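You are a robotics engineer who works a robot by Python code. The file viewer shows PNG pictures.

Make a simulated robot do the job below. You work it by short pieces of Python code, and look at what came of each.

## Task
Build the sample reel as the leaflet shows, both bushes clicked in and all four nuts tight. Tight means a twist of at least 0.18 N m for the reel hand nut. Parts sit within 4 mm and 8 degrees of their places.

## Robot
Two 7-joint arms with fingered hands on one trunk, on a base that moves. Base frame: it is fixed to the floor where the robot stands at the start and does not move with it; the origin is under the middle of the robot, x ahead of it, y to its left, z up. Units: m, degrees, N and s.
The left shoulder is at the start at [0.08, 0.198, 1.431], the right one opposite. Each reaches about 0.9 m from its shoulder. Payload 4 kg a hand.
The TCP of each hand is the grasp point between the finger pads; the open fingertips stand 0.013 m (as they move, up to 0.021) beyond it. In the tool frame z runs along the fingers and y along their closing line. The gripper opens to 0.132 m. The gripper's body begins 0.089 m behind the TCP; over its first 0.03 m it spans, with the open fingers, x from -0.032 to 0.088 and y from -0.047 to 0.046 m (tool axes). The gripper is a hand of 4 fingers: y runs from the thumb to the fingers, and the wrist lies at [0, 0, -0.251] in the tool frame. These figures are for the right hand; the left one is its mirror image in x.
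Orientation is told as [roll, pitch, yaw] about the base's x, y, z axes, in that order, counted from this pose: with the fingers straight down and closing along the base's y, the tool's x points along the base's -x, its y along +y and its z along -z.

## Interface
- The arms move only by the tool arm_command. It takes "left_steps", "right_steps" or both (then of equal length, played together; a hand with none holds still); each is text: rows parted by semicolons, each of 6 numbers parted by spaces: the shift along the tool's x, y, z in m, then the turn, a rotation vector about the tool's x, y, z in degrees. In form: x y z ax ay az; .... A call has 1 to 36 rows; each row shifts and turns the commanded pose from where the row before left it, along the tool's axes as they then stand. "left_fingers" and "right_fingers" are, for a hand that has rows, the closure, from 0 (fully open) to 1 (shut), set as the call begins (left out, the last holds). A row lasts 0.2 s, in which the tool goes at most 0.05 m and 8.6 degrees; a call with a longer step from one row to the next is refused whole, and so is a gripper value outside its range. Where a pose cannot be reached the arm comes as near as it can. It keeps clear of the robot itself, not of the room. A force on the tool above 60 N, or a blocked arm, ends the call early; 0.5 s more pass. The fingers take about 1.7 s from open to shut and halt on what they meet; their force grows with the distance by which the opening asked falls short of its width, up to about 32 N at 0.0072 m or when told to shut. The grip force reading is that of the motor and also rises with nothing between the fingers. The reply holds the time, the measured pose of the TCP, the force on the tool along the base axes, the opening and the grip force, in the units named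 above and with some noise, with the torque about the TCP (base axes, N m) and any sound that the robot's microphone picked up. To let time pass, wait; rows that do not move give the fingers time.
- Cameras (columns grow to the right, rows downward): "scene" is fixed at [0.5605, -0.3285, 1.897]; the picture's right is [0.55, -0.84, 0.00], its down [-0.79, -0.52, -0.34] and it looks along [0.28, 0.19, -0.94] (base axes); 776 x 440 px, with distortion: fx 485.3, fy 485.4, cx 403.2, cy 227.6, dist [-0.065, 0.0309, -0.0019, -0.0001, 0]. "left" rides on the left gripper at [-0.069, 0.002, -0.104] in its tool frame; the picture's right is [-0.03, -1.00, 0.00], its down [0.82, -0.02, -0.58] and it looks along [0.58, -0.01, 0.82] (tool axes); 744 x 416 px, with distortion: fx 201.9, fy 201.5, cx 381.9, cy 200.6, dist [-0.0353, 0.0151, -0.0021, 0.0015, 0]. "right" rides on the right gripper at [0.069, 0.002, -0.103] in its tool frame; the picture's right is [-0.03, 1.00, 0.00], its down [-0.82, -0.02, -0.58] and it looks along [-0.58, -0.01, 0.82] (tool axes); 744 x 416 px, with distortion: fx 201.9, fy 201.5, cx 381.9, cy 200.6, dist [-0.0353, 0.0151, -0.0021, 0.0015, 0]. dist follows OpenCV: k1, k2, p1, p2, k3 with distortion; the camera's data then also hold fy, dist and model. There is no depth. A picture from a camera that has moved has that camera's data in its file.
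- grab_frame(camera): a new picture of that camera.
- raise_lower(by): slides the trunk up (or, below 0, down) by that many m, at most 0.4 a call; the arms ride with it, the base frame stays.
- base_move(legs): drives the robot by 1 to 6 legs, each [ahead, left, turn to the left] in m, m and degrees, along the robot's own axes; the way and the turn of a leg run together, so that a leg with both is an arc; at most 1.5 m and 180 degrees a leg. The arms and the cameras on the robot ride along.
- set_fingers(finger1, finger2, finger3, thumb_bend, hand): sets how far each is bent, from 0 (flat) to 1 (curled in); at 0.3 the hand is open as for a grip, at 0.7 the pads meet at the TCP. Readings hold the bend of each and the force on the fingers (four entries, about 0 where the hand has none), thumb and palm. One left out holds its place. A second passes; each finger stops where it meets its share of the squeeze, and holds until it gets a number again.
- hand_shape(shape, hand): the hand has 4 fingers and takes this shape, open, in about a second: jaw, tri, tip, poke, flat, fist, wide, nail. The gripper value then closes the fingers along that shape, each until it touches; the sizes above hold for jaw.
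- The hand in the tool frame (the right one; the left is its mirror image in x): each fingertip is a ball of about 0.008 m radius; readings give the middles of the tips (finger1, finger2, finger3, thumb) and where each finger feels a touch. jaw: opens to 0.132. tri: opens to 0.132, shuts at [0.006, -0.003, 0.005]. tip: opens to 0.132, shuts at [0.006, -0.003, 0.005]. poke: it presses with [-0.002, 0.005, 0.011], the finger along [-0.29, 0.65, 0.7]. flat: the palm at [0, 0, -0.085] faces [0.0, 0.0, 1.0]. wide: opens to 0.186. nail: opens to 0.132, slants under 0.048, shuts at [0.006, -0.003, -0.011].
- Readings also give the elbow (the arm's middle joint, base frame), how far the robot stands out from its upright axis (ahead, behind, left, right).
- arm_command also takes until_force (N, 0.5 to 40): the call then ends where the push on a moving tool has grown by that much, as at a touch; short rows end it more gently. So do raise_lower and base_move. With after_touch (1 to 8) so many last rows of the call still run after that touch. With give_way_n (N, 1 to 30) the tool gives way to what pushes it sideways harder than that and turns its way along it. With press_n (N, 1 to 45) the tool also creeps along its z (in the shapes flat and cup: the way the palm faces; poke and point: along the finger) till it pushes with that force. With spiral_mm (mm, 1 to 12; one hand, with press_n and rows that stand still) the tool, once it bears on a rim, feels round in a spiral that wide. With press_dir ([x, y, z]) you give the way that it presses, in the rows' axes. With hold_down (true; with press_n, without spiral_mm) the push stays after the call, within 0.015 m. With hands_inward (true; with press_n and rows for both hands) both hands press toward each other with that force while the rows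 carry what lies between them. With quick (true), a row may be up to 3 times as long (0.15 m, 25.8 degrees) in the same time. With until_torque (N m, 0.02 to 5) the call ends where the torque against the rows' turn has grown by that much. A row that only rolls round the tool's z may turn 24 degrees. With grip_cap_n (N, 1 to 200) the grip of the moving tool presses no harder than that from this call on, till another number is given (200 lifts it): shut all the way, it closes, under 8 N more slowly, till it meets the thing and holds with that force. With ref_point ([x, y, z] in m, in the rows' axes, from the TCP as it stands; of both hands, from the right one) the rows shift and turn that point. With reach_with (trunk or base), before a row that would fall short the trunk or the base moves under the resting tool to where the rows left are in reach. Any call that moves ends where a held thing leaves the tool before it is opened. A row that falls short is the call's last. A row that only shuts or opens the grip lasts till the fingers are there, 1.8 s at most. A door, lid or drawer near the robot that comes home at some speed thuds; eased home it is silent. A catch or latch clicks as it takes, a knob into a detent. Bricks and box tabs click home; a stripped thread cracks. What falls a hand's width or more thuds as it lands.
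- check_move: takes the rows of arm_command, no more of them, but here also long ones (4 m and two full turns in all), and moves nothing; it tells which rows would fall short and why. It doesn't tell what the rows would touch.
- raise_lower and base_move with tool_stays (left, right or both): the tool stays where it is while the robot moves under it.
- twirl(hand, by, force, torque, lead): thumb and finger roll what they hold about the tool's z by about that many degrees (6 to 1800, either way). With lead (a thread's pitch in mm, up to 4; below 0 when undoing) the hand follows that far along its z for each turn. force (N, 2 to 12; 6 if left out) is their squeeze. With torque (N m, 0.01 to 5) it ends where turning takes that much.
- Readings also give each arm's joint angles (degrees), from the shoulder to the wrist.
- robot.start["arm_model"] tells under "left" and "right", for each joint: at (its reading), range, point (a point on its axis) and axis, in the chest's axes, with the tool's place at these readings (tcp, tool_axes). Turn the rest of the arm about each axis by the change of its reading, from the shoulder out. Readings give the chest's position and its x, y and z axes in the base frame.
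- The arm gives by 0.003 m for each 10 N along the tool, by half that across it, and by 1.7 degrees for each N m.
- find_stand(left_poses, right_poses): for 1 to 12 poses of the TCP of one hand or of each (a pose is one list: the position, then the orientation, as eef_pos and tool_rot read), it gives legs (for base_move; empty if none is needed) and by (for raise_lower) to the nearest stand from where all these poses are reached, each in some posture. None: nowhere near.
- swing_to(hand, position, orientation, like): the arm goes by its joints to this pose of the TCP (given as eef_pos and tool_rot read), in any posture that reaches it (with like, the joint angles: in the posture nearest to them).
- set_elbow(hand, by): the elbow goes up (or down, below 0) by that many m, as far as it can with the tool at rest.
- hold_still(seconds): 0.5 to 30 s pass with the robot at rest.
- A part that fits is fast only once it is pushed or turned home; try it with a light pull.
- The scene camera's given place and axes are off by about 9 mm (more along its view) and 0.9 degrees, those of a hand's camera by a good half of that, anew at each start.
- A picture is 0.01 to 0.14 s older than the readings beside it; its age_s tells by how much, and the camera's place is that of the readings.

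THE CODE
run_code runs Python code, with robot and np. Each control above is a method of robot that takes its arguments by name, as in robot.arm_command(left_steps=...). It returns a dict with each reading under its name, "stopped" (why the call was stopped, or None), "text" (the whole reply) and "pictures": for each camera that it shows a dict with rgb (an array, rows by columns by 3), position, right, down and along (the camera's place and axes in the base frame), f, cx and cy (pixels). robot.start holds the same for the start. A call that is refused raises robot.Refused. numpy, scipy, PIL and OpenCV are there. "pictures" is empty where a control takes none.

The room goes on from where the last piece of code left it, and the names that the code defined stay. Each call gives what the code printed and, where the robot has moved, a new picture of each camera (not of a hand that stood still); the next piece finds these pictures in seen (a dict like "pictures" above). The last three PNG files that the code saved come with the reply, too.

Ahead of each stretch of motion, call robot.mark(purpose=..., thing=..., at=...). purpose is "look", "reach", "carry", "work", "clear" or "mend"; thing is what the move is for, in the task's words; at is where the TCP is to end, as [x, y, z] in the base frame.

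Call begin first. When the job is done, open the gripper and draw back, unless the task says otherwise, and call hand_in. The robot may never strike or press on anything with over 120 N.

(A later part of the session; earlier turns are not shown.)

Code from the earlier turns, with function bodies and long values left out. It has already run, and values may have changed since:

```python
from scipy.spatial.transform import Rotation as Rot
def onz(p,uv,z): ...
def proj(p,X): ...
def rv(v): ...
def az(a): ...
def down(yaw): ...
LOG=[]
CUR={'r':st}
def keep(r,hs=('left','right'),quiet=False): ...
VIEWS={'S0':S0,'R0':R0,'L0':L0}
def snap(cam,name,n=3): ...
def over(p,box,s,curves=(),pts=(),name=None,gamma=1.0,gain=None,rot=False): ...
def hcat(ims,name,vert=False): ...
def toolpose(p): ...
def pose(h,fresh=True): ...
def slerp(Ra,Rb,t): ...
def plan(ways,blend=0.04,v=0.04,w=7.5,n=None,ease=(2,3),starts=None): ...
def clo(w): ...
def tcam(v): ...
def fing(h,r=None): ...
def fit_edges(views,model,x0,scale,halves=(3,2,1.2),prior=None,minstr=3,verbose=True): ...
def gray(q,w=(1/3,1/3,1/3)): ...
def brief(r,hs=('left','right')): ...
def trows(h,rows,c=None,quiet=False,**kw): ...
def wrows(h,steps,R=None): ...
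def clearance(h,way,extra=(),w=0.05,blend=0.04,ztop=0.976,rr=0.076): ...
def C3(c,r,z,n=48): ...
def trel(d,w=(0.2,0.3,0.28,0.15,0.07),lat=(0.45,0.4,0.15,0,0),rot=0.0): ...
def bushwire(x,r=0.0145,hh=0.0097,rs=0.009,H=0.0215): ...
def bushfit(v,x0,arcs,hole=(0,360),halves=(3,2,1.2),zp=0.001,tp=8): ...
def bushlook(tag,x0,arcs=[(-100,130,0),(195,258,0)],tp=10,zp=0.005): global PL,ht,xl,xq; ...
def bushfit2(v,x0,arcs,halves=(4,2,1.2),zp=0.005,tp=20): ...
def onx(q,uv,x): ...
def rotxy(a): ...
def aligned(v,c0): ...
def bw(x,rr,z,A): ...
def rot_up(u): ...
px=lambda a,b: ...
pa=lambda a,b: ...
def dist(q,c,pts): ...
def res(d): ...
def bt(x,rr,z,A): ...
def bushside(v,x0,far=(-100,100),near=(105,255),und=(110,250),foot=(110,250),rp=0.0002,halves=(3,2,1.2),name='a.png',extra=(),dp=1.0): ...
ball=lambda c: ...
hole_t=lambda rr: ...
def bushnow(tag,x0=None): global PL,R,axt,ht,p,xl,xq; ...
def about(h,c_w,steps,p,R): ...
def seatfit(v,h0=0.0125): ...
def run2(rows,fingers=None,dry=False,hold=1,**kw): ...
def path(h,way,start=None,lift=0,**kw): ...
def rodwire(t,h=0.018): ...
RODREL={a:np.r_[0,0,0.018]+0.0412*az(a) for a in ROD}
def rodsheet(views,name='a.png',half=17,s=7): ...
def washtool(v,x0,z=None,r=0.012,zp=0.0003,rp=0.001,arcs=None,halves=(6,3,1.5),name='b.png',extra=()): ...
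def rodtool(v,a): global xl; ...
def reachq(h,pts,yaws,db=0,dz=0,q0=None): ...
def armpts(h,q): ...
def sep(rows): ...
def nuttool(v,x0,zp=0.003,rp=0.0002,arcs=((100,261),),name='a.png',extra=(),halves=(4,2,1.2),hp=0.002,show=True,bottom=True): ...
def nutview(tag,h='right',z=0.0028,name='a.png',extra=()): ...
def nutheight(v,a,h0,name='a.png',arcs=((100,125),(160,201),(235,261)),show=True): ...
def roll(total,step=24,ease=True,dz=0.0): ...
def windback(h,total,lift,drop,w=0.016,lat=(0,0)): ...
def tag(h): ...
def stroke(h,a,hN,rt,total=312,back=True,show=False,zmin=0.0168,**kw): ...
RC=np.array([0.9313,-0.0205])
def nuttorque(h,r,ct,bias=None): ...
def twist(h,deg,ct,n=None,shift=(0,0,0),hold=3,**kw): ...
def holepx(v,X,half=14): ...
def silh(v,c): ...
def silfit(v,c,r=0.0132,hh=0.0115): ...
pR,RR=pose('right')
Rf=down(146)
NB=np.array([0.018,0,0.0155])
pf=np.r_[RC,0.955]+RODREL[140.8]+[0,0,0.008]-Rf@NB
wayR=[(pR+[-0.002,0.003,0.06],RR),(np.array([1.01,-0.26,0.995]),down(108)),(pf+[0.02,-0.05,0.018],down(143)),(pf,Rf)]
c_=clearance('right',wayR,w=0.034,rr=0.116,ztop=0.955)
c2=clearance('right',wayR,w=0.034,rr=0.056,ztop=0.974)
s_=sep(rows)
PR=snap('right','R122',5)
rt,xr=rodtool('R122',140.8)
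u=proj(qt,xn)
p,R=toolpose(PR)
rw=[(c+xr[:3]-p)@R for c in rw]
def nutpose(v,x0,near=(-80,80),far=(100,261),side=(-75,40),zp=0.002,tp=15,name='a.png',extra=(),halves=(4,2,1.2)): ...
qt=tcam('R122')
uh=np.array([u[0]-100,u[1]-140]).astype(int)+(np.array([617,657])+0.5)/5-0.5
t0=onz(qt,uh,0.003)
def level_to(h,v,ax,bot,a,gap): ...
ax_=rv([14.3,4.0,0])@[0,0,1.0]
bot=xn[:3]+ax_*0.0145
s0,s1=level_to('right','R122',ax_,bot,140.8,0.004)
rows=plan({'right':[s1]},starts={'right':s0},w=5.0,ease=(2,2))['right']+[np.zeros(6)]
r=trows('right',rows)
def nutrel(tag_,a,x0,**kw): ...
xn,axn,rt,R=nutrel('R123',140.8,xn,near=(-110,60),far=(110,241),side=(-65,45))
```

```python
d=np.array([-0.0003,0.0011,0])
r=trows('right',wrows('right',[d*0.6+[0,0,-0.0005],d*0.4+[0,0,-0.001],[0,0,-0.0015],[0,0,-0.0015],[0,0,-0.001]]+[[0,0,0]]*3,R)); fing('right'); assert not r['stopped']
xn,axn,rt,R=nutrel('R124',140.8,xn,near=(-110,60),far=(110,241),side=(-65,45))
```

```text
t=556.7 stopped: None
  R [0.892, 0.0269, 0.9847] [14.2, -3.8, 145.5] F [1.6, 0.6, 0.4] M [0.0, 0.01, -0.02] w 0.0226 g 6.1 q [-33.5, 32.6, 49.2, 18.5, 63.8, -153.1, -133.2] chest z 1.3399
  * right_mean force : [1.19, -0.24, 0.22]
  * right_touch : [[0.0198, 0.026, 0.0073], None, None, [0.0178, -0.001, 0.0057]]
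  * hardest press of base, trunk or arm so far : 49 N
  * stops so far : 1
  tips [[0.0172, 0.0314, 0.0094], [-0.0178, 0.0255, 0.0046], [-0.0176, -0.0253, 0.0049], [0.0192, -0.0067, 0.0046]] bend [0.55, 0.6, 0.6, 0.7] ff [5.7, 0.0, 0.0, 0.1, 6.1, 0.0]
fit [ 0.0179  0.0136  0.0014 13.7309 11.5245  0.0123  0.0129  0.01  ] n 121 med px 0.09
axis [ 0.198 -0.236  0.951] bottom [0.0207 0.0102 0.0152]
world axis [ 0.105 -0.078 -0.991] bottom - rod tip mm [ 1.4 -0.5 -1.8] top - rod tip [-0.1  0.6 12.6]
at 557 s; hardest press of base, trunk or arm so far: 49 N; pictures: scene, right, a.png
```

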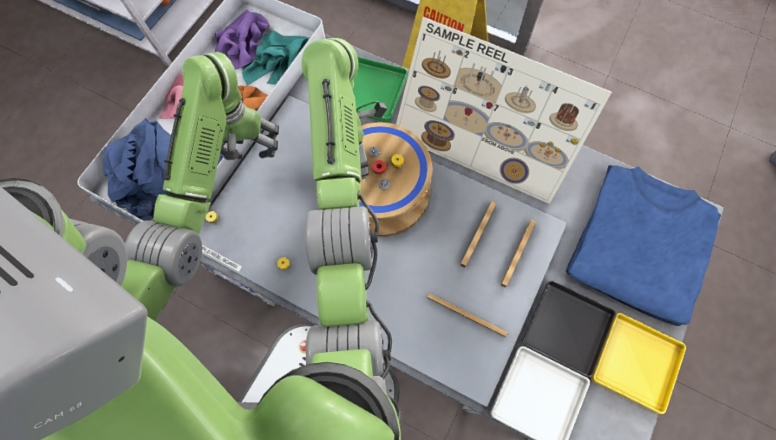

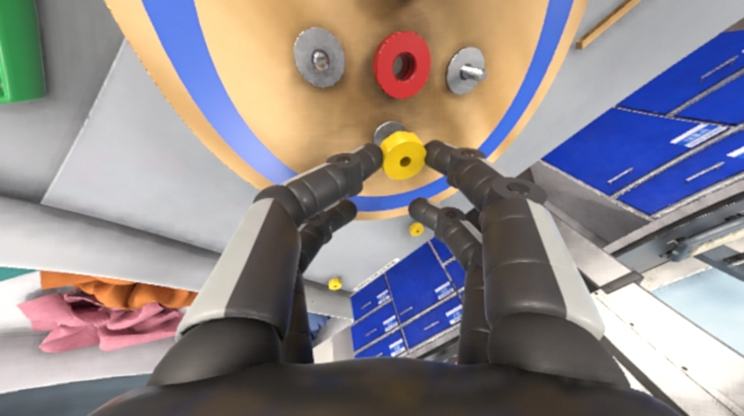

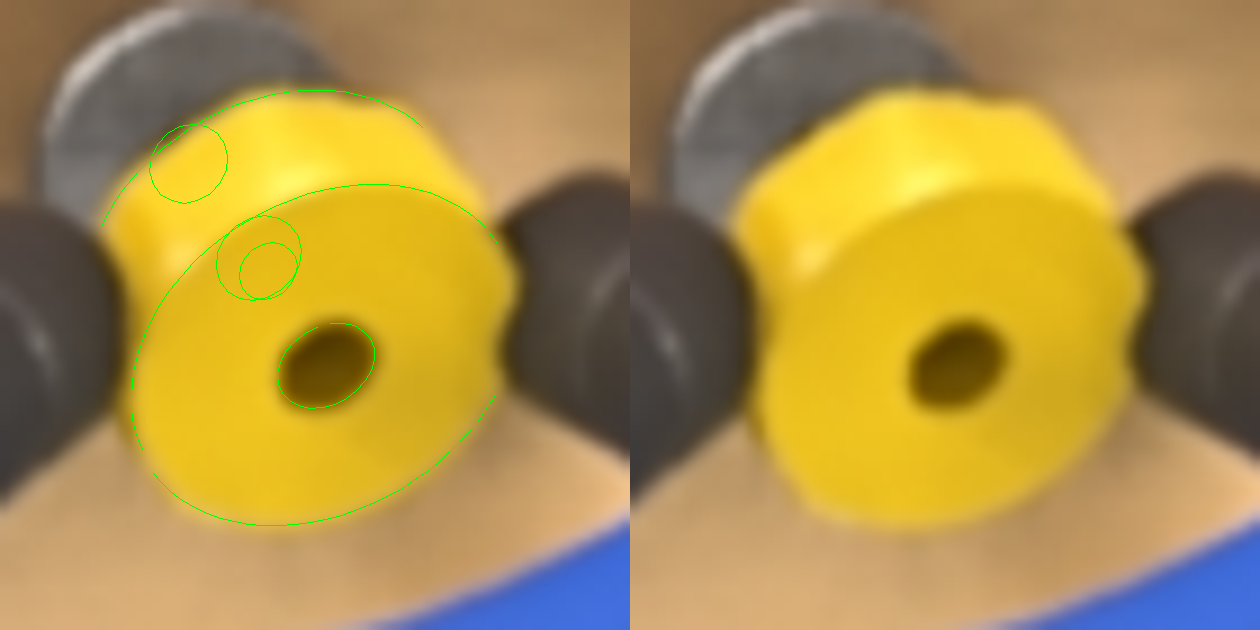

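```python
d=az(330)*0.0015
r=trows('right',wrows('right',[d*0.5+[0,0,-0.0005],d*0.35+[0,0,-0.0012],d*0.15+[0,0,-0.0018],[0,0,-0.002],[0,0,-0.0015],[0,0,-0.001]]+[[0,0,0]]*3,R),until_force=4); fing('right')
xn,axn,rt,R=nutrel('R125',140.8,xn,near=(-110,60),far=(110,241),side=(-65,45))
```

```text
t=558.7 stopped: None
  R [0.8933, 0.0256, 0.9768] [14.2, -3.8, 145.4] F [0.3, -1.4, -1.5] M [0.01, 0.01, 0.01] w 0.0226 g 5.5 q [-33.4, 33.1, 46.7, 19.9, 62.6, -151.8, -134.4] chest z 1.3399
  * right_mean force : [-0.28, -0.8, -0.54]
  * right_touch : [[0.0193, 0.0261, 0.0082], None, None, [0.0175, -0.0003, 0.0059]]
  * hardest press of base, trunk or arm so far : 49 N
  * stops so far : 1
  tips [[0.0172, 0.0314, 0.0094], [-0.0178, 0.0255, 0.0046], [-0.0176, -0.0253, 0.0049], [0.0189, -0.0053, 0.0047]] bend [0.55, 0.6, 0.6, 0.7] ff [6.1, 0.0, 0.1, 0.1, 5.4, 0.0]
fit [ 0.018   0.0141  0.0015 13.4541  7.5263  0.0123  0.0129  0.01  ] n 121 med px 0.14
axis [ 0.13  -0.232  0.964] bottom [0.0199 0.0107 0.0155]
world axis [ 0.046 -0.044 -0.998] bottom - rod tip mm [ 2.  -0.5 -9.9] top - rod tip [1.3 0.1 4.5]
at 559 s; hardest press of base, trunk or arm so far: 49 N; pictures: scene, right, a.png
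```

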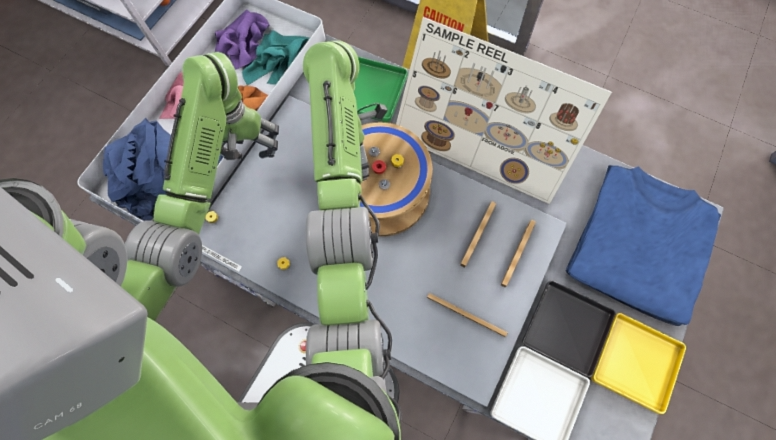

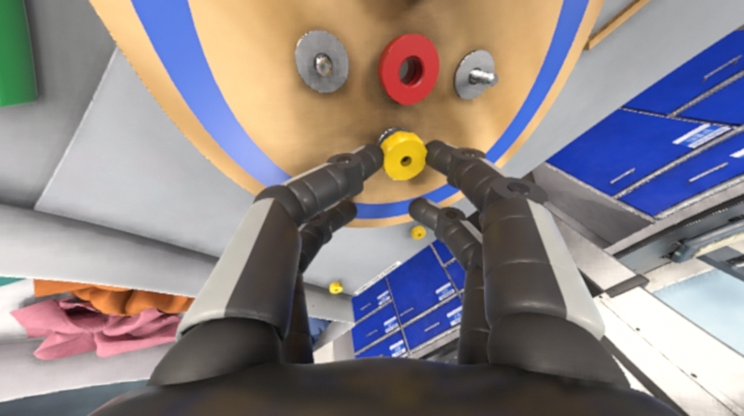

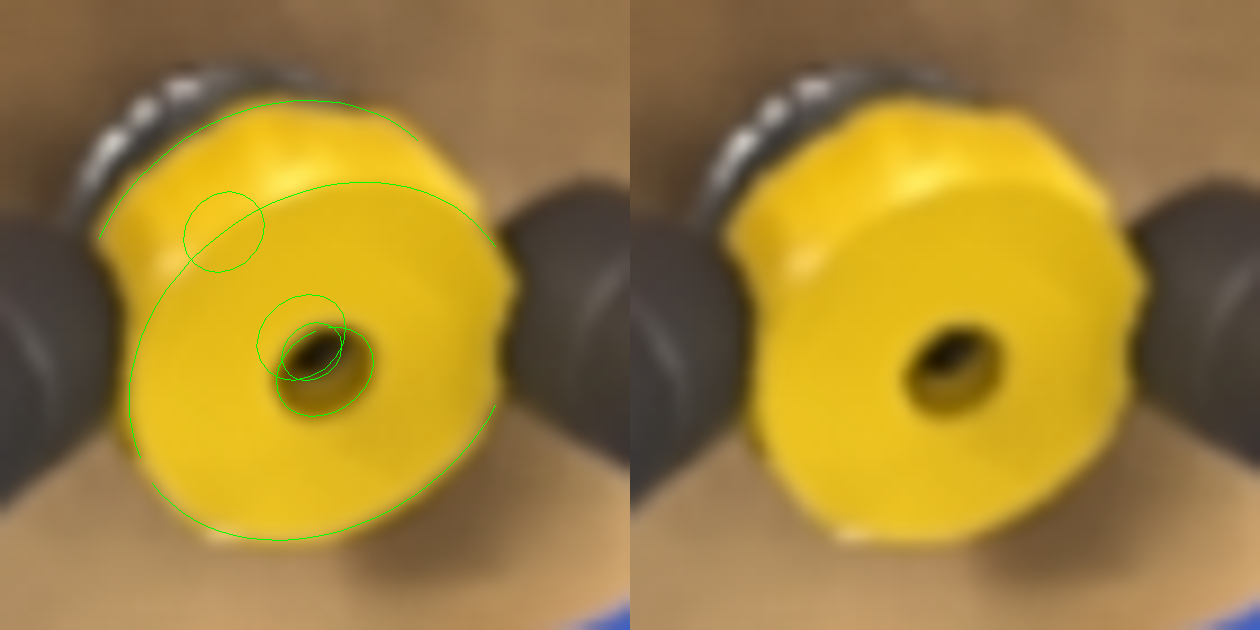

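```python
p,R=toolpose(VIEWS['R125']); tip=p+R@rt; fl=tip[2]-0.0187
Rf=down(154); pf=np.r_[tip[:2],fl+0.0265]
way=[(p+[0,0,0.008],R),(np.r_[0.5*(p[:2]+tip[:2]),fl+0.033],slerp(R,Rf,0.6)),(pf,Rf)]
rows=[np.array([0,0,0,0,0,0.])]+plan({'right':way},starts={'right':(p,R)},blend=0.004,w=6.0,ease=(1,2))['right']; print(len(rows),p[2]-fl)
robot.mark(purpose="work",thing="nut",at=[round(float(v),4) for v in pf-[0,0,0.006]])
r=trows('right',rows,c=clo(0.050),grip_cap_n=20); assert not r['stopped']
v=tag('right'); snap('right',v,4); hN,rt=nutheight(v,140.8,0.021,arcs=((100,261),))
```

```text
6 0.022520360595034483
t=561.6 stopped: None
  R [0.9004, 0.0042, 0.9805] [0.1, 0.2, 153.9] F [-0.2, 0.8, 0.6] M [0.02, 0.02, 0.03] w 0.051 g 0.0 q [-30.7, 11.5, 57.2, 44.0, 60.0, -148.1, -148.1] chest z 1.3398
  * hardest press of base, trunk or arm so far : 49 N
  * stops so far : 1
  tips [[0.0179, 0.0329, 0.0063], [-0.0178, 0.0332, 0.0058], [-0.0177, -0.0316, 0.0053], [0.0183, -0.033, 0.0046]] bend [0.55, 0.55, 0.55, 0.54] ff [0.0, 0.0, 0.0, 0.0, 0.0, 0.0]
nut top 19.9 mm over flange, r 12.7; TCP 26.5 over flange; rod at [-0.7 -0.9]
at 562 s; hardest press of base, trunk or arm so far: 49 N; pictures: scene, right, a.png
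```

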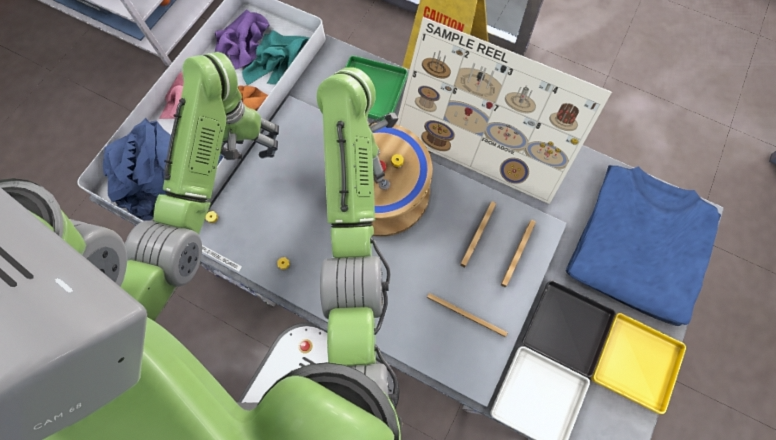

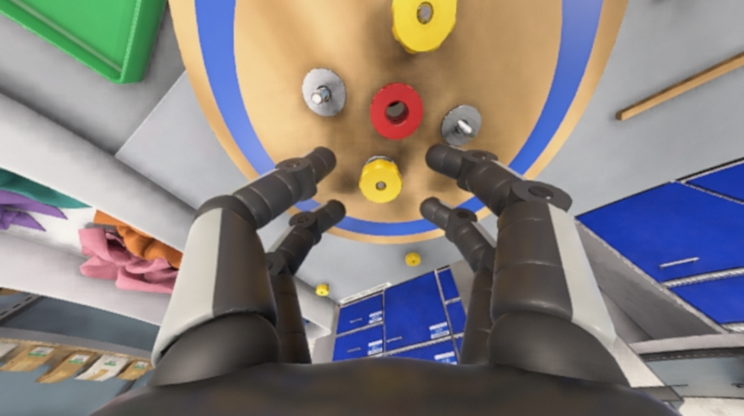

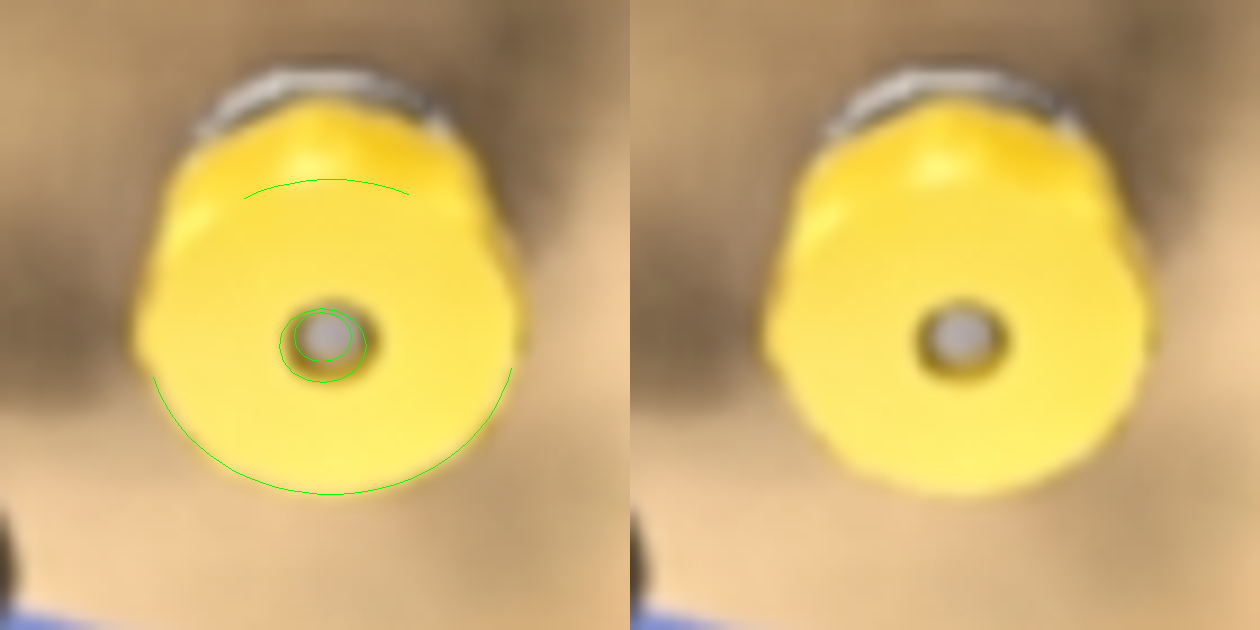

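```python
import inspect
v=tag('right'); snap('right',v,3); hN,rt=nutheight(v,140.8,0.020,show=True)
from PIL import Image
Image.fromarray(VIEWS[v]['rgb'].astype(np.uint8)).resize((1488,832),Image.BICUBIC).save('b.png')
```

```text
nut top 19.9 mm over flange, r 12.7; TCP 26.5 over flange; rod at [-0.7 -0.9]
at 562 s; hardest press of base, trunk or arm so far: 49 N; pictures: a.png, b.png
```

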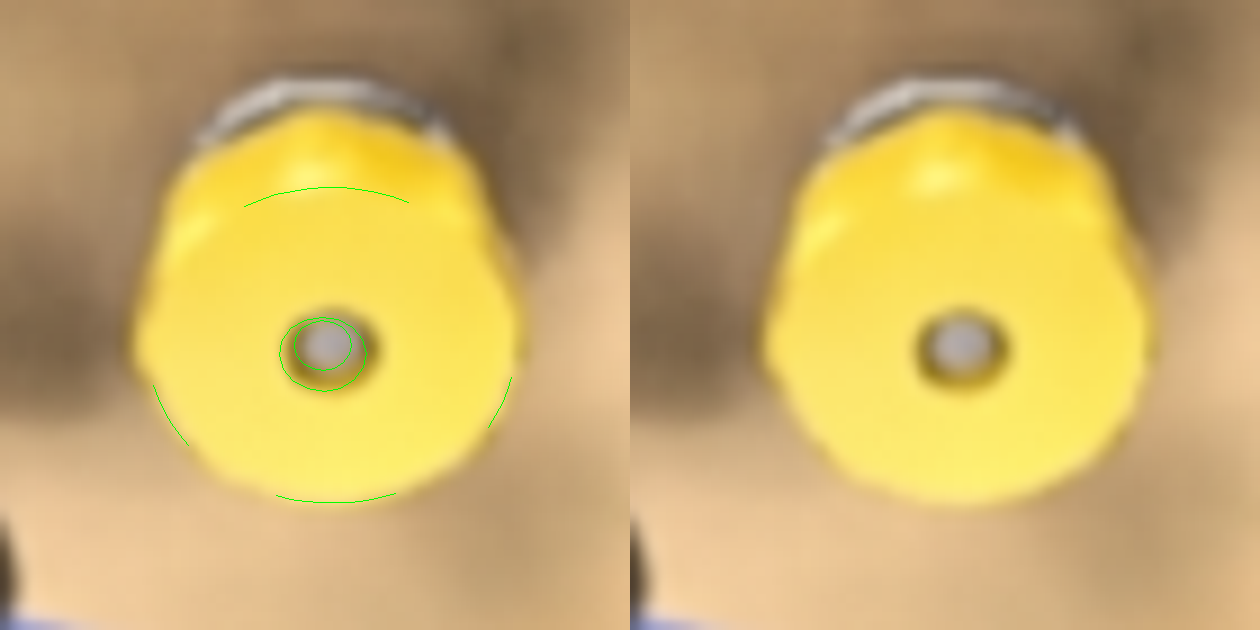

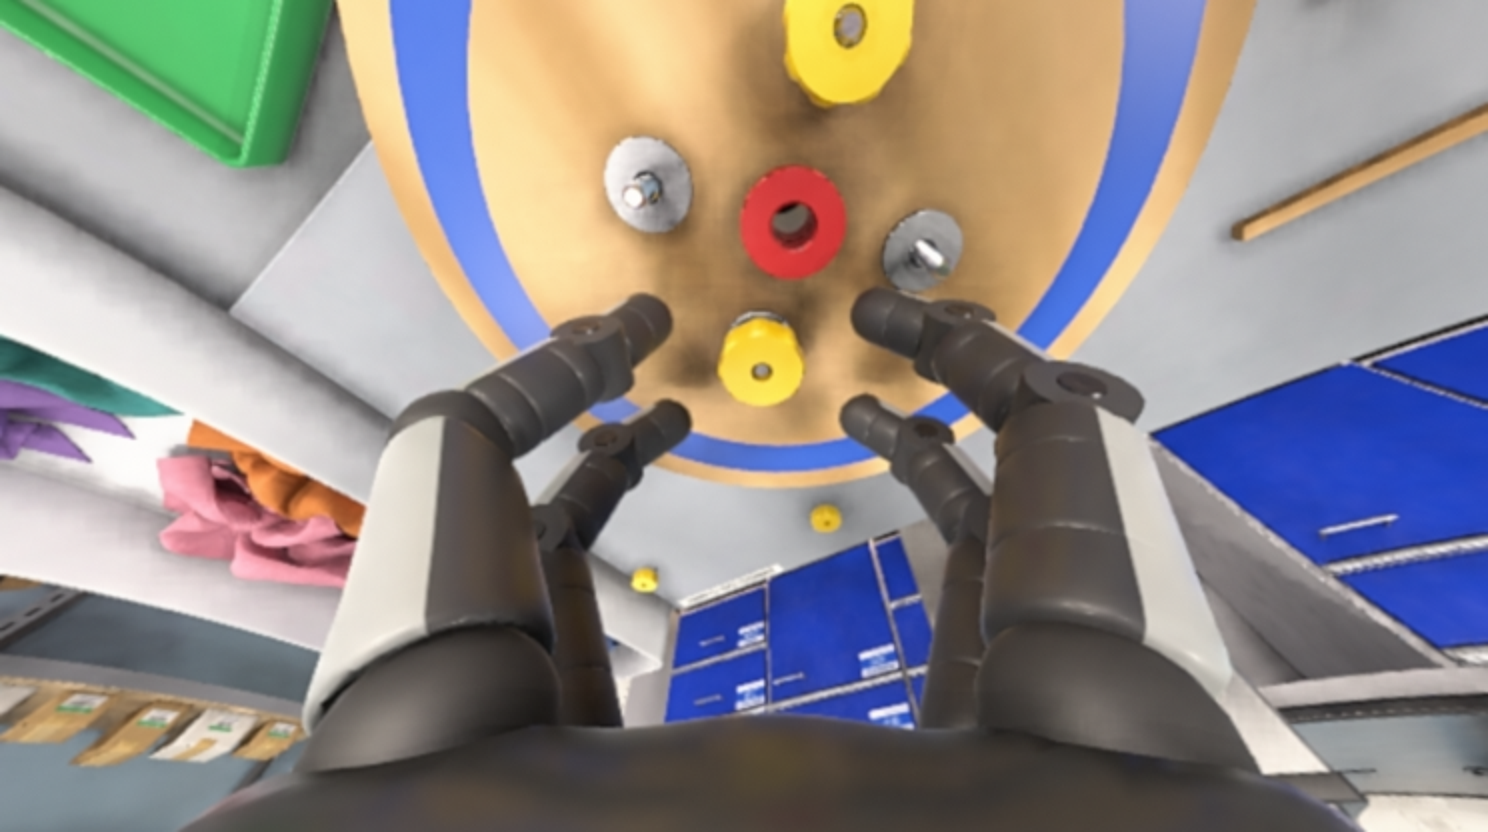

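```python
for r in LOG[-48:]:
    h='right'
    print('%.1f'%r['clock'],r[h+'_eef_pos'],r[h+'_tool_rot'][2],'F',r[h+'_contact_force'],'Mz',r[h+'_moment'][2],'w',r[h+'_grip_width'],'ff',r[h+'_finger forces'][:5],[ (np.array(t)*1e3).round(0).astype(int).tolist() for t in r[h+'_fingertips']],r['stopped'])
```

```text
450.9 [0.7594, 0.0566, 0.8834] -0.1 F [-0.5, 0.2, -0.3] Mz 0.01 w 0.1275 ff [0.0, 0.0, 0.0, 0.0, 0.0] [[18, 73, 6], [-18, 74, 5], [-18, -74, 5], [18, -74, 6]] None
453.0 [0.758, 0.0585, 0.8505] -0.1 F [-0.5, 0.0, 0.8] Mz 0.03 w 0.0266 ff [0.0, 0.1, 0.1, 0.0, 0.0] [[18, 19, 5], [-18, 18, 5], [-18, -18, 5], [18, -23, 6]] None
454.3 [0.758, 0.0587, 0.8463] -0.1 F [-1.4, -0.1, 2.0] Mz -0.02 w 0.0224 ff [0.3, 0.2, 1.2, 0.1, 0.1] [[18, 19, 5], [-18, 18, 5], [-17, -19, 5], [18, -20, 5]] None
456.0 [0.7578, 0.0586, 0.8458] -0.1 F [0.0, -0.2, 0.7] Mz 0.05 w 0.0 ff [0.0, 0.0, 0.1, 0.0, 0.0] [[18, 3, 3], [-19, 1, 4], [-18, -3, 2], [19, -3, 5]] None
457.0 [0.7583, 0.0588, 0.8523] -0.1 F [-0.2, 0.2, -0.1] Mz 0.03 w 0.0 ff [0.1, 0.0, 0.0, 0.1, 0.1] [[18, 2, 4], [-18, 1, 3], [-18, -6, 5], [18, -3, 5]] None
458.1 [0.7587, 0.0596, 0.8459] -0.1 F [0.9, -0.2, 1.2] Mz -0.01 w 0.0 ff [0.0, 2.7, 5.2, 0.0, 0.0] [[18, 3, 4], [-18, 1, 3], [-18, -6, 5], [19, -3, 4]] None
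459.4 [0.7598, 0.0572, 0.8488] -0.1 F [2.2, -1.6, 5.9] Mz 0.02 w 0.007 ff [0.0, 0.5, 0.1, 0.1, 5.7] [[18, 14, 5], [-18, 4, 4], [-17, -16, 5], [18, -8, 7]] None
461.4 [0.7589, 0.0574, 0.8465] -0.2 F [-0.3, -1.2, 3.0] Mz -0.04 w 0.0199 ff [0.1, 0.1, 2.4, 0.0, 0.0] [[18, 19, 5], [-18, 15, 4], [-18, -22, 5], [18, -17, 5]] None
462.1 [0.7585, 0.0587, 0.8465] -0.1 F [-0.6, -0.6, 1.5] Mz -0.01 w 0.0179 ff [0.0, 0.0, 0.4, 0.0, 0.9] [[18, 16, 5], [-18, 17, 4], [-19, -16, 6], [18, -17, 5]] None
463.4 [0.7603, 0.0577, 0.847] -0.1 F [0.5, -1.4, 4.2] Mz 0.02 w 0.0077 ff [0.2, 0.0, 0.2, 0.0, 3.4] [[18, 10, 5], [-18, 10, 5], [-18, -8, 5], [19, -13, 6]] None
464.6 [0.7616, 0.0598, 0.8483] -0.1 F [-0.3, -0.9, 0.4] Mz 0.0 w 0.0068 ff [0.1, 0.0, 0.1, 0.1, 0.0] [[18, 10, 5], [-18, 10, 5], [-17, -9, 5], [20, -12, 6]] None
465.6 [0.7616, 0.0599, 0.8485] -0.1 F [0.2, 0.4, -0.5] Mz 0.02 w 0.0011 ff [0.2, 0.2, 0.2, 0.1, 0.2] [[18, 8, 6], [-18, 8, 5], [-18, -8, 6], [19, -8, 5]] None
466.5 [0.7616, 0.0599, 0.8485] -0.1 F [-0.2, 0.7, 0.6] Mz 0.02 w 0.0 ff [0.1, 0.0, 0.0, 0.0, 0.0] [[18, 7, 5], [-18, 7, 4], [-18, -7, 4], [19, -6, 4]] None
467.4 [0.7592, 0.0588, 0.8596] -0.1 F [-0.5, 0.0, -1.0] Mz -0.01 w 0.0 ff [0.0, 0.0, 0.1, 0.1, 0.0] [[18, 7, 5], [-18, 7, 4], [-18, -7, 4], [19, -6, 4]] None
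467.9 [0.7592, 0.0587, 0.8593] -0.1 F [-0.6, 0.2, 0.7] Mz 0.04 w 0.0 ff [0.0, 0.0, 0.0, 0.0, 0.0] [[18, 7, 5], [-18, 7, 4], [-18, -7, 4], [19, -6, 4]] None
472.6 [0.9707, -0.0441, 0.9898] 138.0 F [0.5, 0.6, -0.3] Mz -0.04 w 0.0 ff [0.1, 0.0, 0.1, 0.1, 0.0] [[18, 7, 5], [-18, 7, 4], [-18, -7, 4], [19, -6, 4]] None
473.9 [0.9689, -0.0438, 0.9847] 137.9 F [1.0, 0.1, 0.9] Mz -0.02 w 0.0 ff [0.0, 0.1, 0.1, 0.0, 0.0] [[18, 7, 5], [-18, 7, 4], [-18, -7, 4], [19, -6, 4]] None
475.2 [0.97, -0.0445, 0.98] 137.9 F [-0.6, -0.5, 0.4] Mz 0.03 w 0.0 ff [0.0, 0.0, 0.0, 0.0, 0.1] [[18, 7, 5], [-18, 7, 4], [-18, -7, 4], [19, -6, 4]] None
476.5 [0.9704, -0.0436, 0.9781] 137.9 F [-0.3, -0.2, 0.0] Mz 0.0 w 0.0 ff [0.1, 0.0, 0.1, 0.0, 0.0] [[18, 7, 5], [-18, 7, 4], [-18, -7, 4], [19, -6, 4]] None
478.4 [0.9705, -0.0456, 0.9706] 137.9 F [0.6, -0.9, 1.2] Mz 0.0 w 0.0 ff [0.1, 0.0, 0.1, 0.0, 0.0] [[18, 7, 5], [-18, 7, 4], [-18, -7, 4], [19, -6, 4]] None
479.5 [0.9692, -0.0442, 0.9766] 137.9 F [-0.1, -0.1, -0.6] Mz -0.02 w 0.01 ff [0.1, 0.0, 0.1, 0.0, 0.0] [[18, 14, 6], [-18, 14, 5], [-18, -13, 5], [19, -13, 5]] None
483.0 [0.9694, -0.0469, 0.9732] -150.3 F [1.8, 0.4, 2.1] Mz 0.02 w 0.0 ff [0.0, 0.1, 0.0, 0.0, 0.0] [[18, 1, 2], [-18, 4, 4], [-18, -2, 3], [18, -6, 5]] None
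486.4 [0.9689, -0.0467, 0.9731] 154.4 F [0.2, 0.5, 0.6] Mz 0.02 w 0.0161 ff [0.0, 0.0, 0.0, 0.0, 0.0] [[18, 16, 5], [-18, 16, 5], [-18, -16, 4], [18, -16, 4]] None
491.4 [0.9701, -0.0467, 0.9674] -158.2 F [3.0, 0.6, 2.1] Mz 0.02 w 0.0 ff [0.0, 0.0, 0.1, 0.0, 0.0] [[18, 5, 4], [-18, 5, 4], [-18, -6, 3], [19, -5, 4]] None
495.0 [0.9702, -0.0452, 0.9712] 154.4 F [-0.1, -0.8, -0.1] Mz 0.05 w 0.0167 ff [0.0, 0.0, 0.0, 0.1, 0.0] [[19, 16, 4], [-18, 16, 6], [-19, -16, 5], [18, -16, 5]] None
500.1 [0.9695, -0.0472, 0.9683] -158.4 F [2.8, -1.1, 1.6] Mz 0.03 w 0.0001 ff [0.0, 0.0, 0.1, 0.1, 0.1] [[18, 3, 3], [-19, 4, 3], [-18, -4, 5], [19, -3, 3]] None
504.0 [0.9699, -0.0454, 0.9714] 154.1 F [0.2, -0.5, -0.7] Mz 0.01 w 0.0156 ff [0.0, 0.0, 0.0, 0.0, 0.0] [[18, 16, 5], [-18, 16, 4], [-18, -16, 5], [19, -16, 6]] None
507.9 [0.9689, -0.0458, 0.9685] -158.2 F [1.2, 0.7, 1.9] Mz -0.01 w 0.0 ff [0.0, 0.0, 0.1, 0.1, 0.1] [[18, 4, 4], [-18, 6, 6], [-18, 0, 2], [19, -3, 5]] None
511.7 [0.9696, -0.044, 0.9713] 154.2 F [0.1, 0.3, 0.4] Mz 0.02 w 0.0166 ff [0.1, 0.0, 0.0, 0.0, 0.0] [[18, 16, 6], [-18, 16, 4], [-17, -16, 5], [19, -16, 5]] None
515.8 [0.9702, -0.0449, 0.9704] -157.7 F [0.3, 1.8, 0.5] Mz 0.18 w 0.0001 ff [0.0, 0.1, 0.0, 0.1, 0.0] [[17, 0, 2], [-18, 6, 6], [-18, 0, 3], [19, -7, 7]] None
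519.8 [0.9695, -0.047, 0.9688] 154.0 F [0.3, -0.5, 0.0] Mz 0.03 w 0.0155 ff [0.1, 0.0, 0.1, 0.0, 0.1] [[18, 16, 6], [-18, 17, 5], [-18, -17, 6], [19, -16, 5]] None
523.2 [0.9697, -0.0458, 0.9769] -158.0 F [-1.2, -4.3, 12.4] Mz 0.02 w 0.0 ff [0.0, 0.1, 0.1, 0.0, 0.1] [[18, -3, 1], [-18, 9, 5], [-18, 4, 1], [18, -7, 6]] None
528.9 [0.9667, -0.0422, 0.9682] 154.5 F [-8.6, 3.7, 7.1] Mz -0.15 w 0.0159 ff [2.9, 8.7, 0.3, 0.1, 0.0] [[18, 16, 5], [-18, 14, 4], [-19, -16, 5], [18, -16, 5]] None
532.4 [0.9641, -0.0519, 0.9674] -157.5 F [-4.6, -5.8, 4.2] Mz 0.16 w 0.0 ff [0.0, 0.0, 0.1, 0.1, 0.0] [[18, 0, 2], [-18, 7, 5], [-19, 2, 2], [19, -6, 6]] None
536.0 [0.965, -0.0489, 0.9681] 154.4 F [0.7, 0.1, 0.0] Mz -0.01 w 0.0176 ff [0.0, 0.0, 0.0, 0.0, 0.0] [[18, 16, 5], [-17, 16, 5], [-18, -17, 5], [17, -16, 5]] None
537.3 [0.9787, -0.0571, 0.9706] 154.1 F [0.5, 0.6, 0.1] Mz -0.01 w 0.0375 ff [0.1, 0.0, 0.0, 0.1, 0.0] [[18, 26, 4], [-18, 27, 5], [-18, -26, 6], [18, -27, 4]] None
538.7 [0.9794, -0.0571, 0.9701] 154.1 F [-1.0, -0.1, 0.6] Mz 0.01 w 0.0376 ff [0.1, 10.5, 9.5, 0.0, 0.0] [[18, 26, 4], [-18, 17, 4], [-18, -18, 4], [18, -27, 4]] None
540.0 [0.9781, -0.0584, 0.9705] 146.8 F [-0.7, -1.7, -1.2] Mz 0.26 w 0.0376 ff [0.0, 11.4, 10.2, 0.0, 0.0] [[18, 26, 4], [-19, 18, 4], [-18, -18, 4], [18, -27, 4]] None
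541.1 [0.9765, -0.0595, 0.9694] 141.7 F [0.6, -1.3, -1.1] Mz 0.25 w 0.0376 ff [0.1, 12.5, 12.2, 0.1, 0.0] [[18, 26, 4], [-19, 18, 4], [-18, -18, 4], [18, -27, 4]] None
541.6 [0.9765, -0.0595, 0.9694] 141.7 F [-0.5, -1.2, -0.3] Mz 0.24 w 0.0376 ff [0.1, 12.4, 12.1, 0.0, 0.1] [[18, 26, 4], [-19, 18, 4], [-18, -18, 4], [18, -27, 4]] None
546.4 [1.0428, -0.3215, 0.8695] 95.2 F [-0.2, -0.6, 0.8] Mz -0.03 w 0.0414 ff [0.0, 0.0, 0.0, 0.0, 0.0] [[18, 28, 6], [-18, 28, 5], [-17, -27, 5], [19, -28, 6]] None
547.7 [1.0438, -0.3238, 0.8485] 95.2 F [-0.5, -0.6, 0.1] Mz -0.01 w 0.0346 ff [0.1, 0.1, 0.1, 0.0, 0.0] [[17, 25, 5], [-18, 26, 5], [-18, -25, 5], [18, -25, 5]] None
549.0 [1.0442, -0.3229, 0.8508] 95.3 F [3.4, 0.5, 3.1] Mz 0.03 w 0.0229 ff [8.3, 0.0, 0.0, 0.1, 7.1] [[18, 27, 10], [-18, 26, 5], [-18, -25, 5], [19, -10, 5]] None
553.4 [0.8855, 0.0174, 0.9945] 145.9 F [1.0, 0.2, 0.9] Mz 0.0 w 0.0224 ff [5.8, 0.0, 0.1, 0.0, 5.8] [[17, 31, 9], [-18, 26, 5], [-18, -25, 5], [19, -7, 5]] None
555.1 [0.8932, 0.0239, 0.9903] 145.4 F [0.5, 0.3, -0.1] Mz 0.01 w 0.0224 ff [5.8, 0.0, 0.0, 0.0, 5.8] [[17, 31, 9], [-18, 26, 5], [-18, -25, 5], [19, -7, 5]] None
556.7 [0.892, 0.0269, 0.9847] 145.5 F [1.6, 0.6, 0.4] Mz -0.02 w 0.0226 ff [5.7, 0.0, 0.0, 0.1, 6.1] [[17, 31, 9], [-18, 26, 5], [-18, -25, 5], [19, -7, 5]] None
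558.7 [0.8933, 0.0256, 0.9768] 145.4 F [0.3, -1.4, -1.5] Mz 0.01 w 0.0226 ff [6.1, 0.0, 0.1, 0.1, 5.4] [[17, 31, 9], [-18, 26, 5], [-18, -25, 5], [19, -5, 5]] None
561.6 [0.9004, 0.0042, 0.9805] 153.9 F [-0.2, 0.8, 0.6] Mz 0.03 w 0.051 ff [0.0, 0.0, 0.0, 0.0, 0.0] [[18, 33, 6], [-18, 33, 6], [-18, -32, 5], [18, -33, 5]] None
at 562 s; hardest press of base, trunk or arm so far: 49 N; pictures: none, as the robot has not moved
```

```python
h='right'; a=140.8
robot.mark(purpose='work',thing='hand nut',at=[0.900,0.005,0.973])
d=np.array([rt[0]*0.8,rt[1]*0.8,0.0062])
r=trows(h,[np.r_[d*k,0,0,0] for k in (0.35,0.35,0.3,0)],c=1.0); assert not r['stopped']
r=trows(h,roll(312),c=1.0,press_n=3); assert not r['stopped']
v=tag(h); snap(h,v,3); rt1,_=rodtool(v,a); print(rt1, rt1[2]+0.0187)
Image.fromarray(VIEWS[v]['rgb'].astype(np.uint8)).crop((250,90,520,300)).resize((1080,840),Image.BICUBIC).save('b.png')
```

```text
t=562.9 stopped: None
  R [0.9, 0.0041, 0.9745] [0.1, 0.1, 153.9] F [-0.2, 0.8, 0.2] M [-0.01, -0.04, 0.03] w 0.0244 g 0.1 q [-30.7, 11.5, 56.2, 44.6, 59.2, -147.1, -148.8] chest z 1.3399
  * hardest press of base, trunk or arm so far : 49 N
  * stops so far : 1
  tips [[0.018, 0.0199, 0.0051], [-0.0175, 0.0166, 0.0043], [-0.0166, -0.0199, 0.0051], [0.0185, -0.0198, 0.0049]] bend [0.63, 0.65, 0.63, 0.62] ff [0.1, 0.1, 0.0, 0.1, 0.1, 0.0]
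t=566.1 stopped: None
  R [0.9, 0.0029, 0.9681] [0.2, -0.3, -158.5] F [3.4, -1.4, 2.5] M [0.0, 0.02, -0.02] w 0.0 g 20.0 q [-30.6, 9.7, 85.2, 1.1, 39.9, -118.5, 144.2] chest z 1.3398
  * hardest press of base, trunk or arm so far : 49 N
  * stops so far : 1
  tips [[0.0185, 0.0007, 0.0012], [-0.0181, 0.0032, 0.0046], [-0.0187, -0.0027, 0.0031], [0.0189, -0.0049, 0.0042]] bend [0.73, 0.72, 0.72, 0.71] ff [0.0, 0.0, 0.1, 0.0, 0.0, 0.1]
[-0.0011 -0.001  -0.0043] 0.01444586377742511
at 566 s; hardest press of base, trunk or arm so far: 49 N; pictures: scene, right, b.png
```

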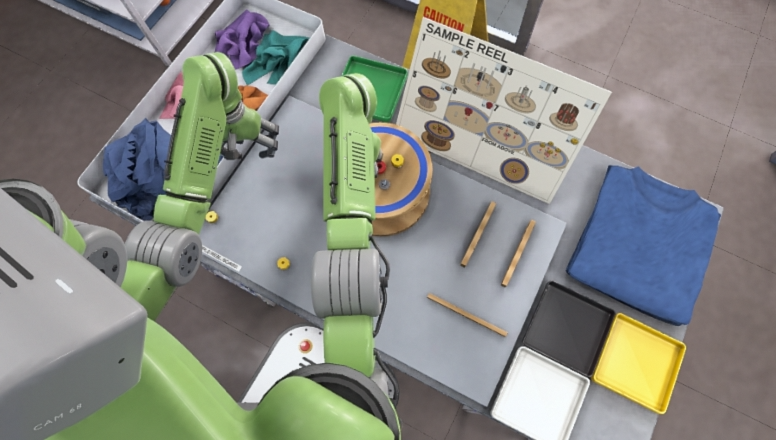

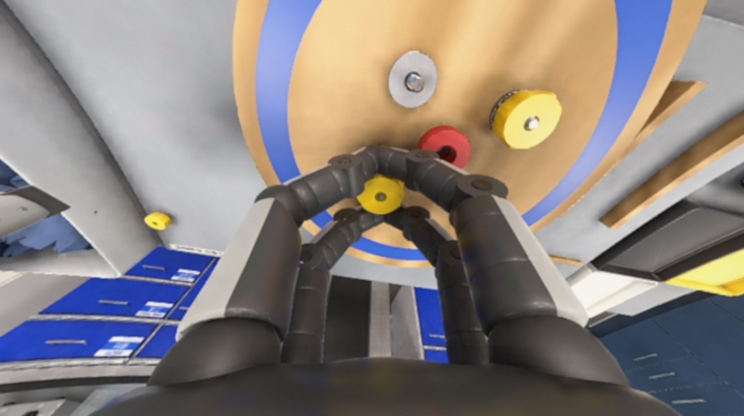

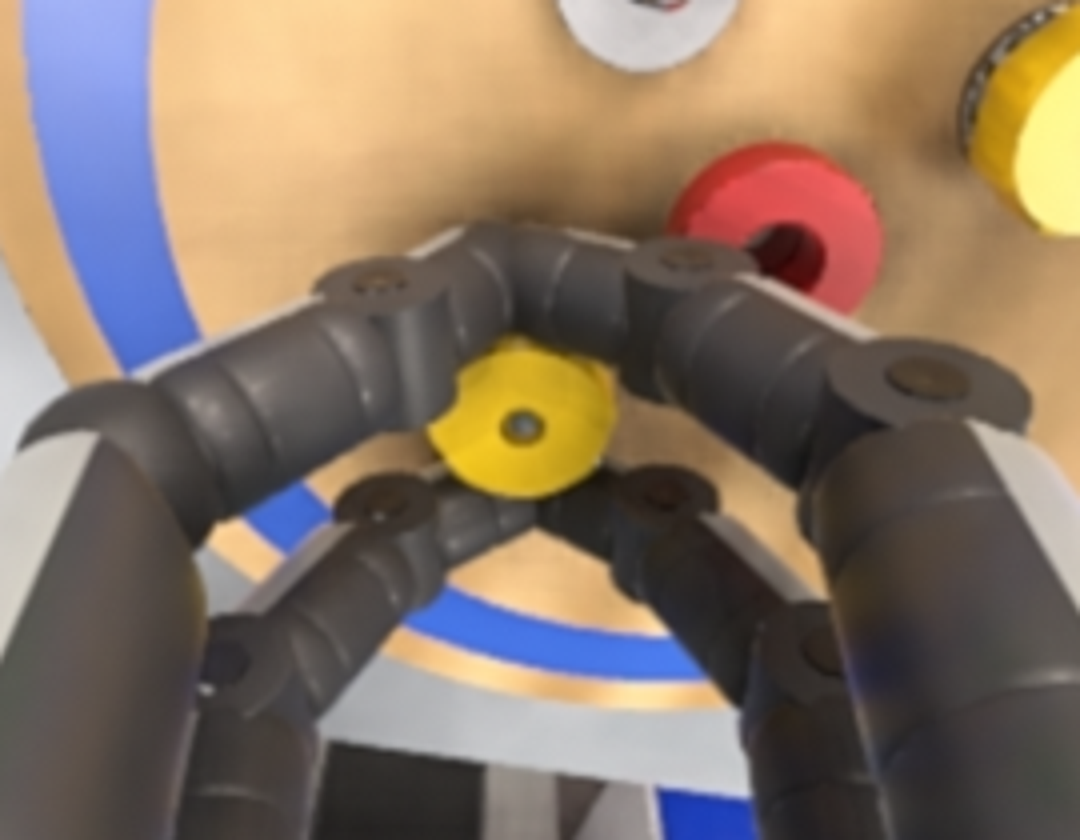

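```python
fz=rt1[2]+0.0187
r=windback(h,312,0.0265-fz,0.0265-0.019); brief(r,(h,)); assert not r['stopped']
v=tag(h); snap(h,v,3); hN,rt=nutheight(v,a,0.0192,show=True)
```

```text
t=570.0 stopped: None
  R [0.8984, 0.0045, 0.971] [0.6, 0.2, 154.0] F [0.4, 1.1, -1.1] M [0.01, -0.01, -0.05] w 0.017 g 0.0 q [-30.8, 13.5, 50.1, 50.1, 62.2, -151.0, -145.7] chest z 1.34
  * hardest press of base, trunk or arm so far : 49 N
  * stops so far : 1
nut top 19.4 mm over flange, r 12.8; TCP 18.9 over flange; rod at [-1.6 -0.8]
at 570 s; hardest press of base, trunk or arm so far: 49 N; pictures: scene, right, a.png
```

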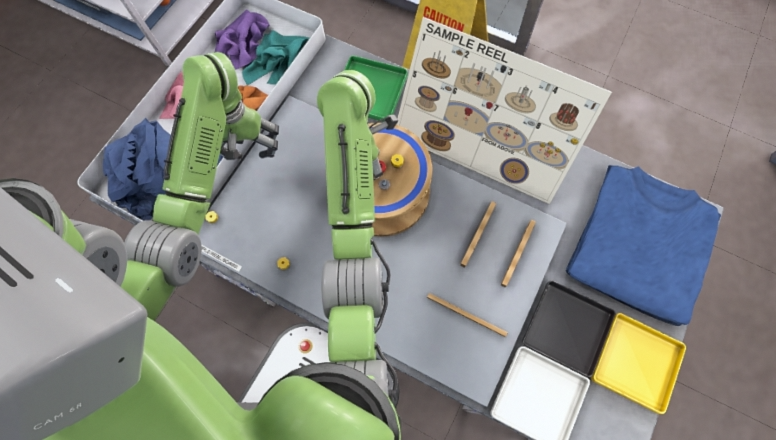

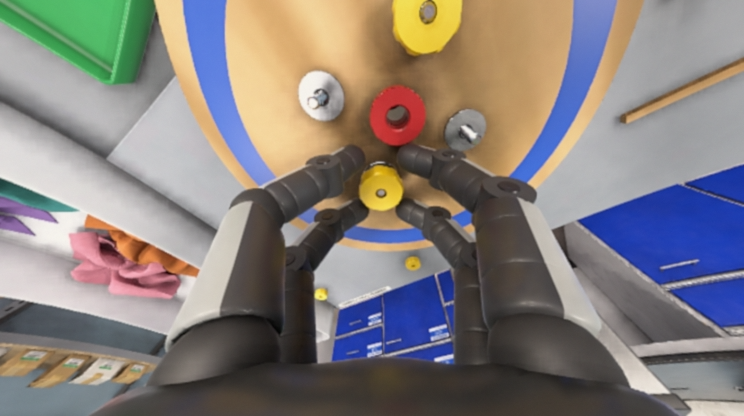

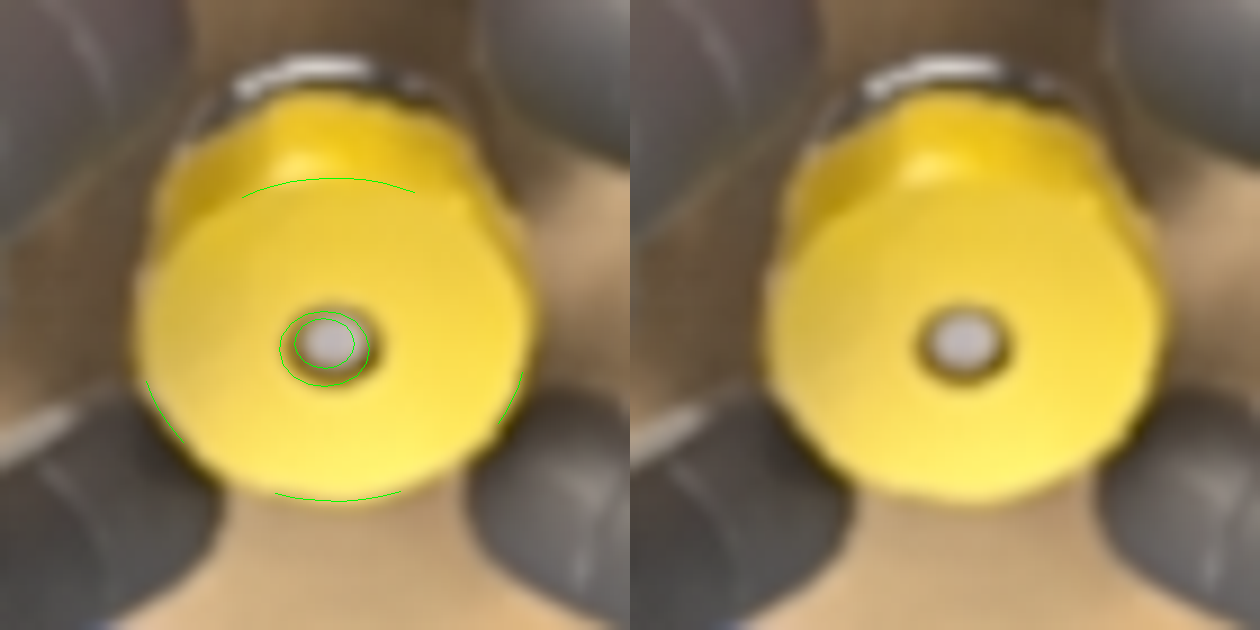

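```python
def gstroke(h,a,hN,rt,total=312,show=False,zmin=0.0168,ut=0.1,**kw):
    want=max(hN-0.0005,zmin); dz=np.clip(rt[2]+0.0187-want,-0.002,0.002)
    y0=CUR['r'][h+'_tool_rot'][2]
    r=trows(h,[np.array([rt[0]*0.7,rt[1]*0.7,dz*0.7,0,0,0]),np.zeros(6)]+roll(total),c=1.0,quiet=True,until_torque=ut,**kw)
    turned=(y0-r[h+'_tool_rot'][2])%360
    print('t %.0f fwd'%r['clock'],r['stopped'],'yaw',r[h+'_tool_rot'][2],'turned %.0f'%turned,'F',r[h+'_contact_force'],'M',r[h+'_moment'],'q',r[h+'_joint angles'],r.get('heard'))
    if r['stopped'] or abs(r[h+'_moment'][2])>0.1 or np.linalg.norm(r[h+'_contact_force'])>4.5: return hN,rt,r,False
    v=tag(h); snap(h,v,1); rt1,_=rodtool(v,a); fz=rt1[2]+0.0187; want=max(hN-0.0014,zmin)
    r=windback(h,total,0.0265-fz,0.0265-want); assert not r['stopped'],r['stopped']
    v=tag(h); snap(h,v,3); hN,rt=nutheight(v,a,hN-0.0009,show=show); return hN,rt,r,True
hN,rt,r,ok=gstroke(h,a,hN,rt,show=True)
```

```text
t 573 fwd None yaw -158.3 turned 312 F [2.4, -2.8, -0.5] M [0.0, 0.0, 0.02] q [-30.9, 9.8, 85.6, 1.1, 40.3, -119.4, 144.7] None
nut top 17.0 mm over flange, r 13.8; TCP 19.8 over flange; rod at [-0.7  0.2]
at 577 s; hardest press of base, trunk or arm so far: 49 N; pictures: scene, a.png
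```

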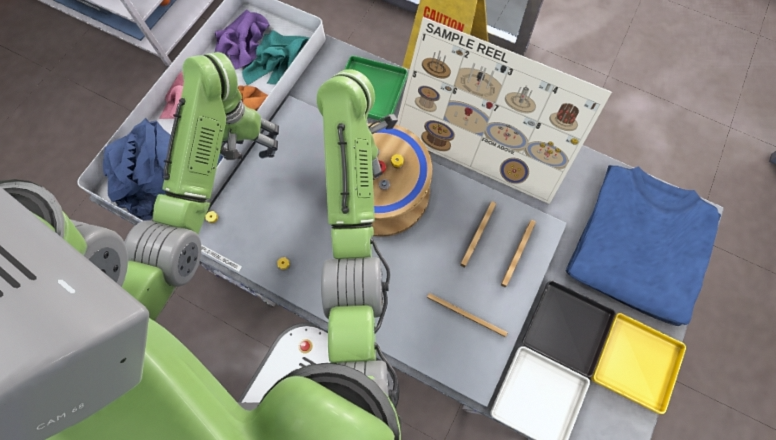

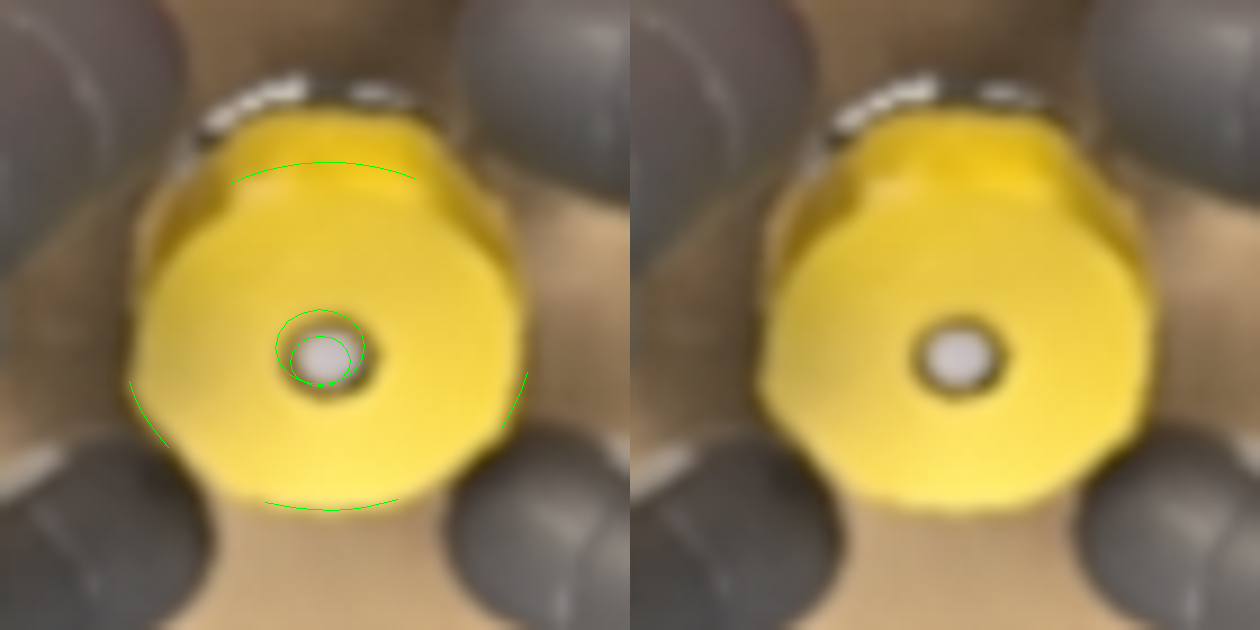

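```python
hN=0.0186
hN,rt,r,ok=gstroke(h,a,hN,rt,show=True)
```

```text
t 581 fwd None yaw -158.2 turned 312 F [4.1, -0.1, 0.6] M [0.01, 0.04, 0.01] q [-30.8, 7.8, 78.2, 15.2, 44.9, -127.0, 149.1] None
nut top 16.6 mm over flange, r 13.6; TCP 18.8 over flange; rod at [ 1.4 -0.3]
at 584 s; hardest press of base, trunk or arm so far: 49 N; pictures: scene, a.png
```

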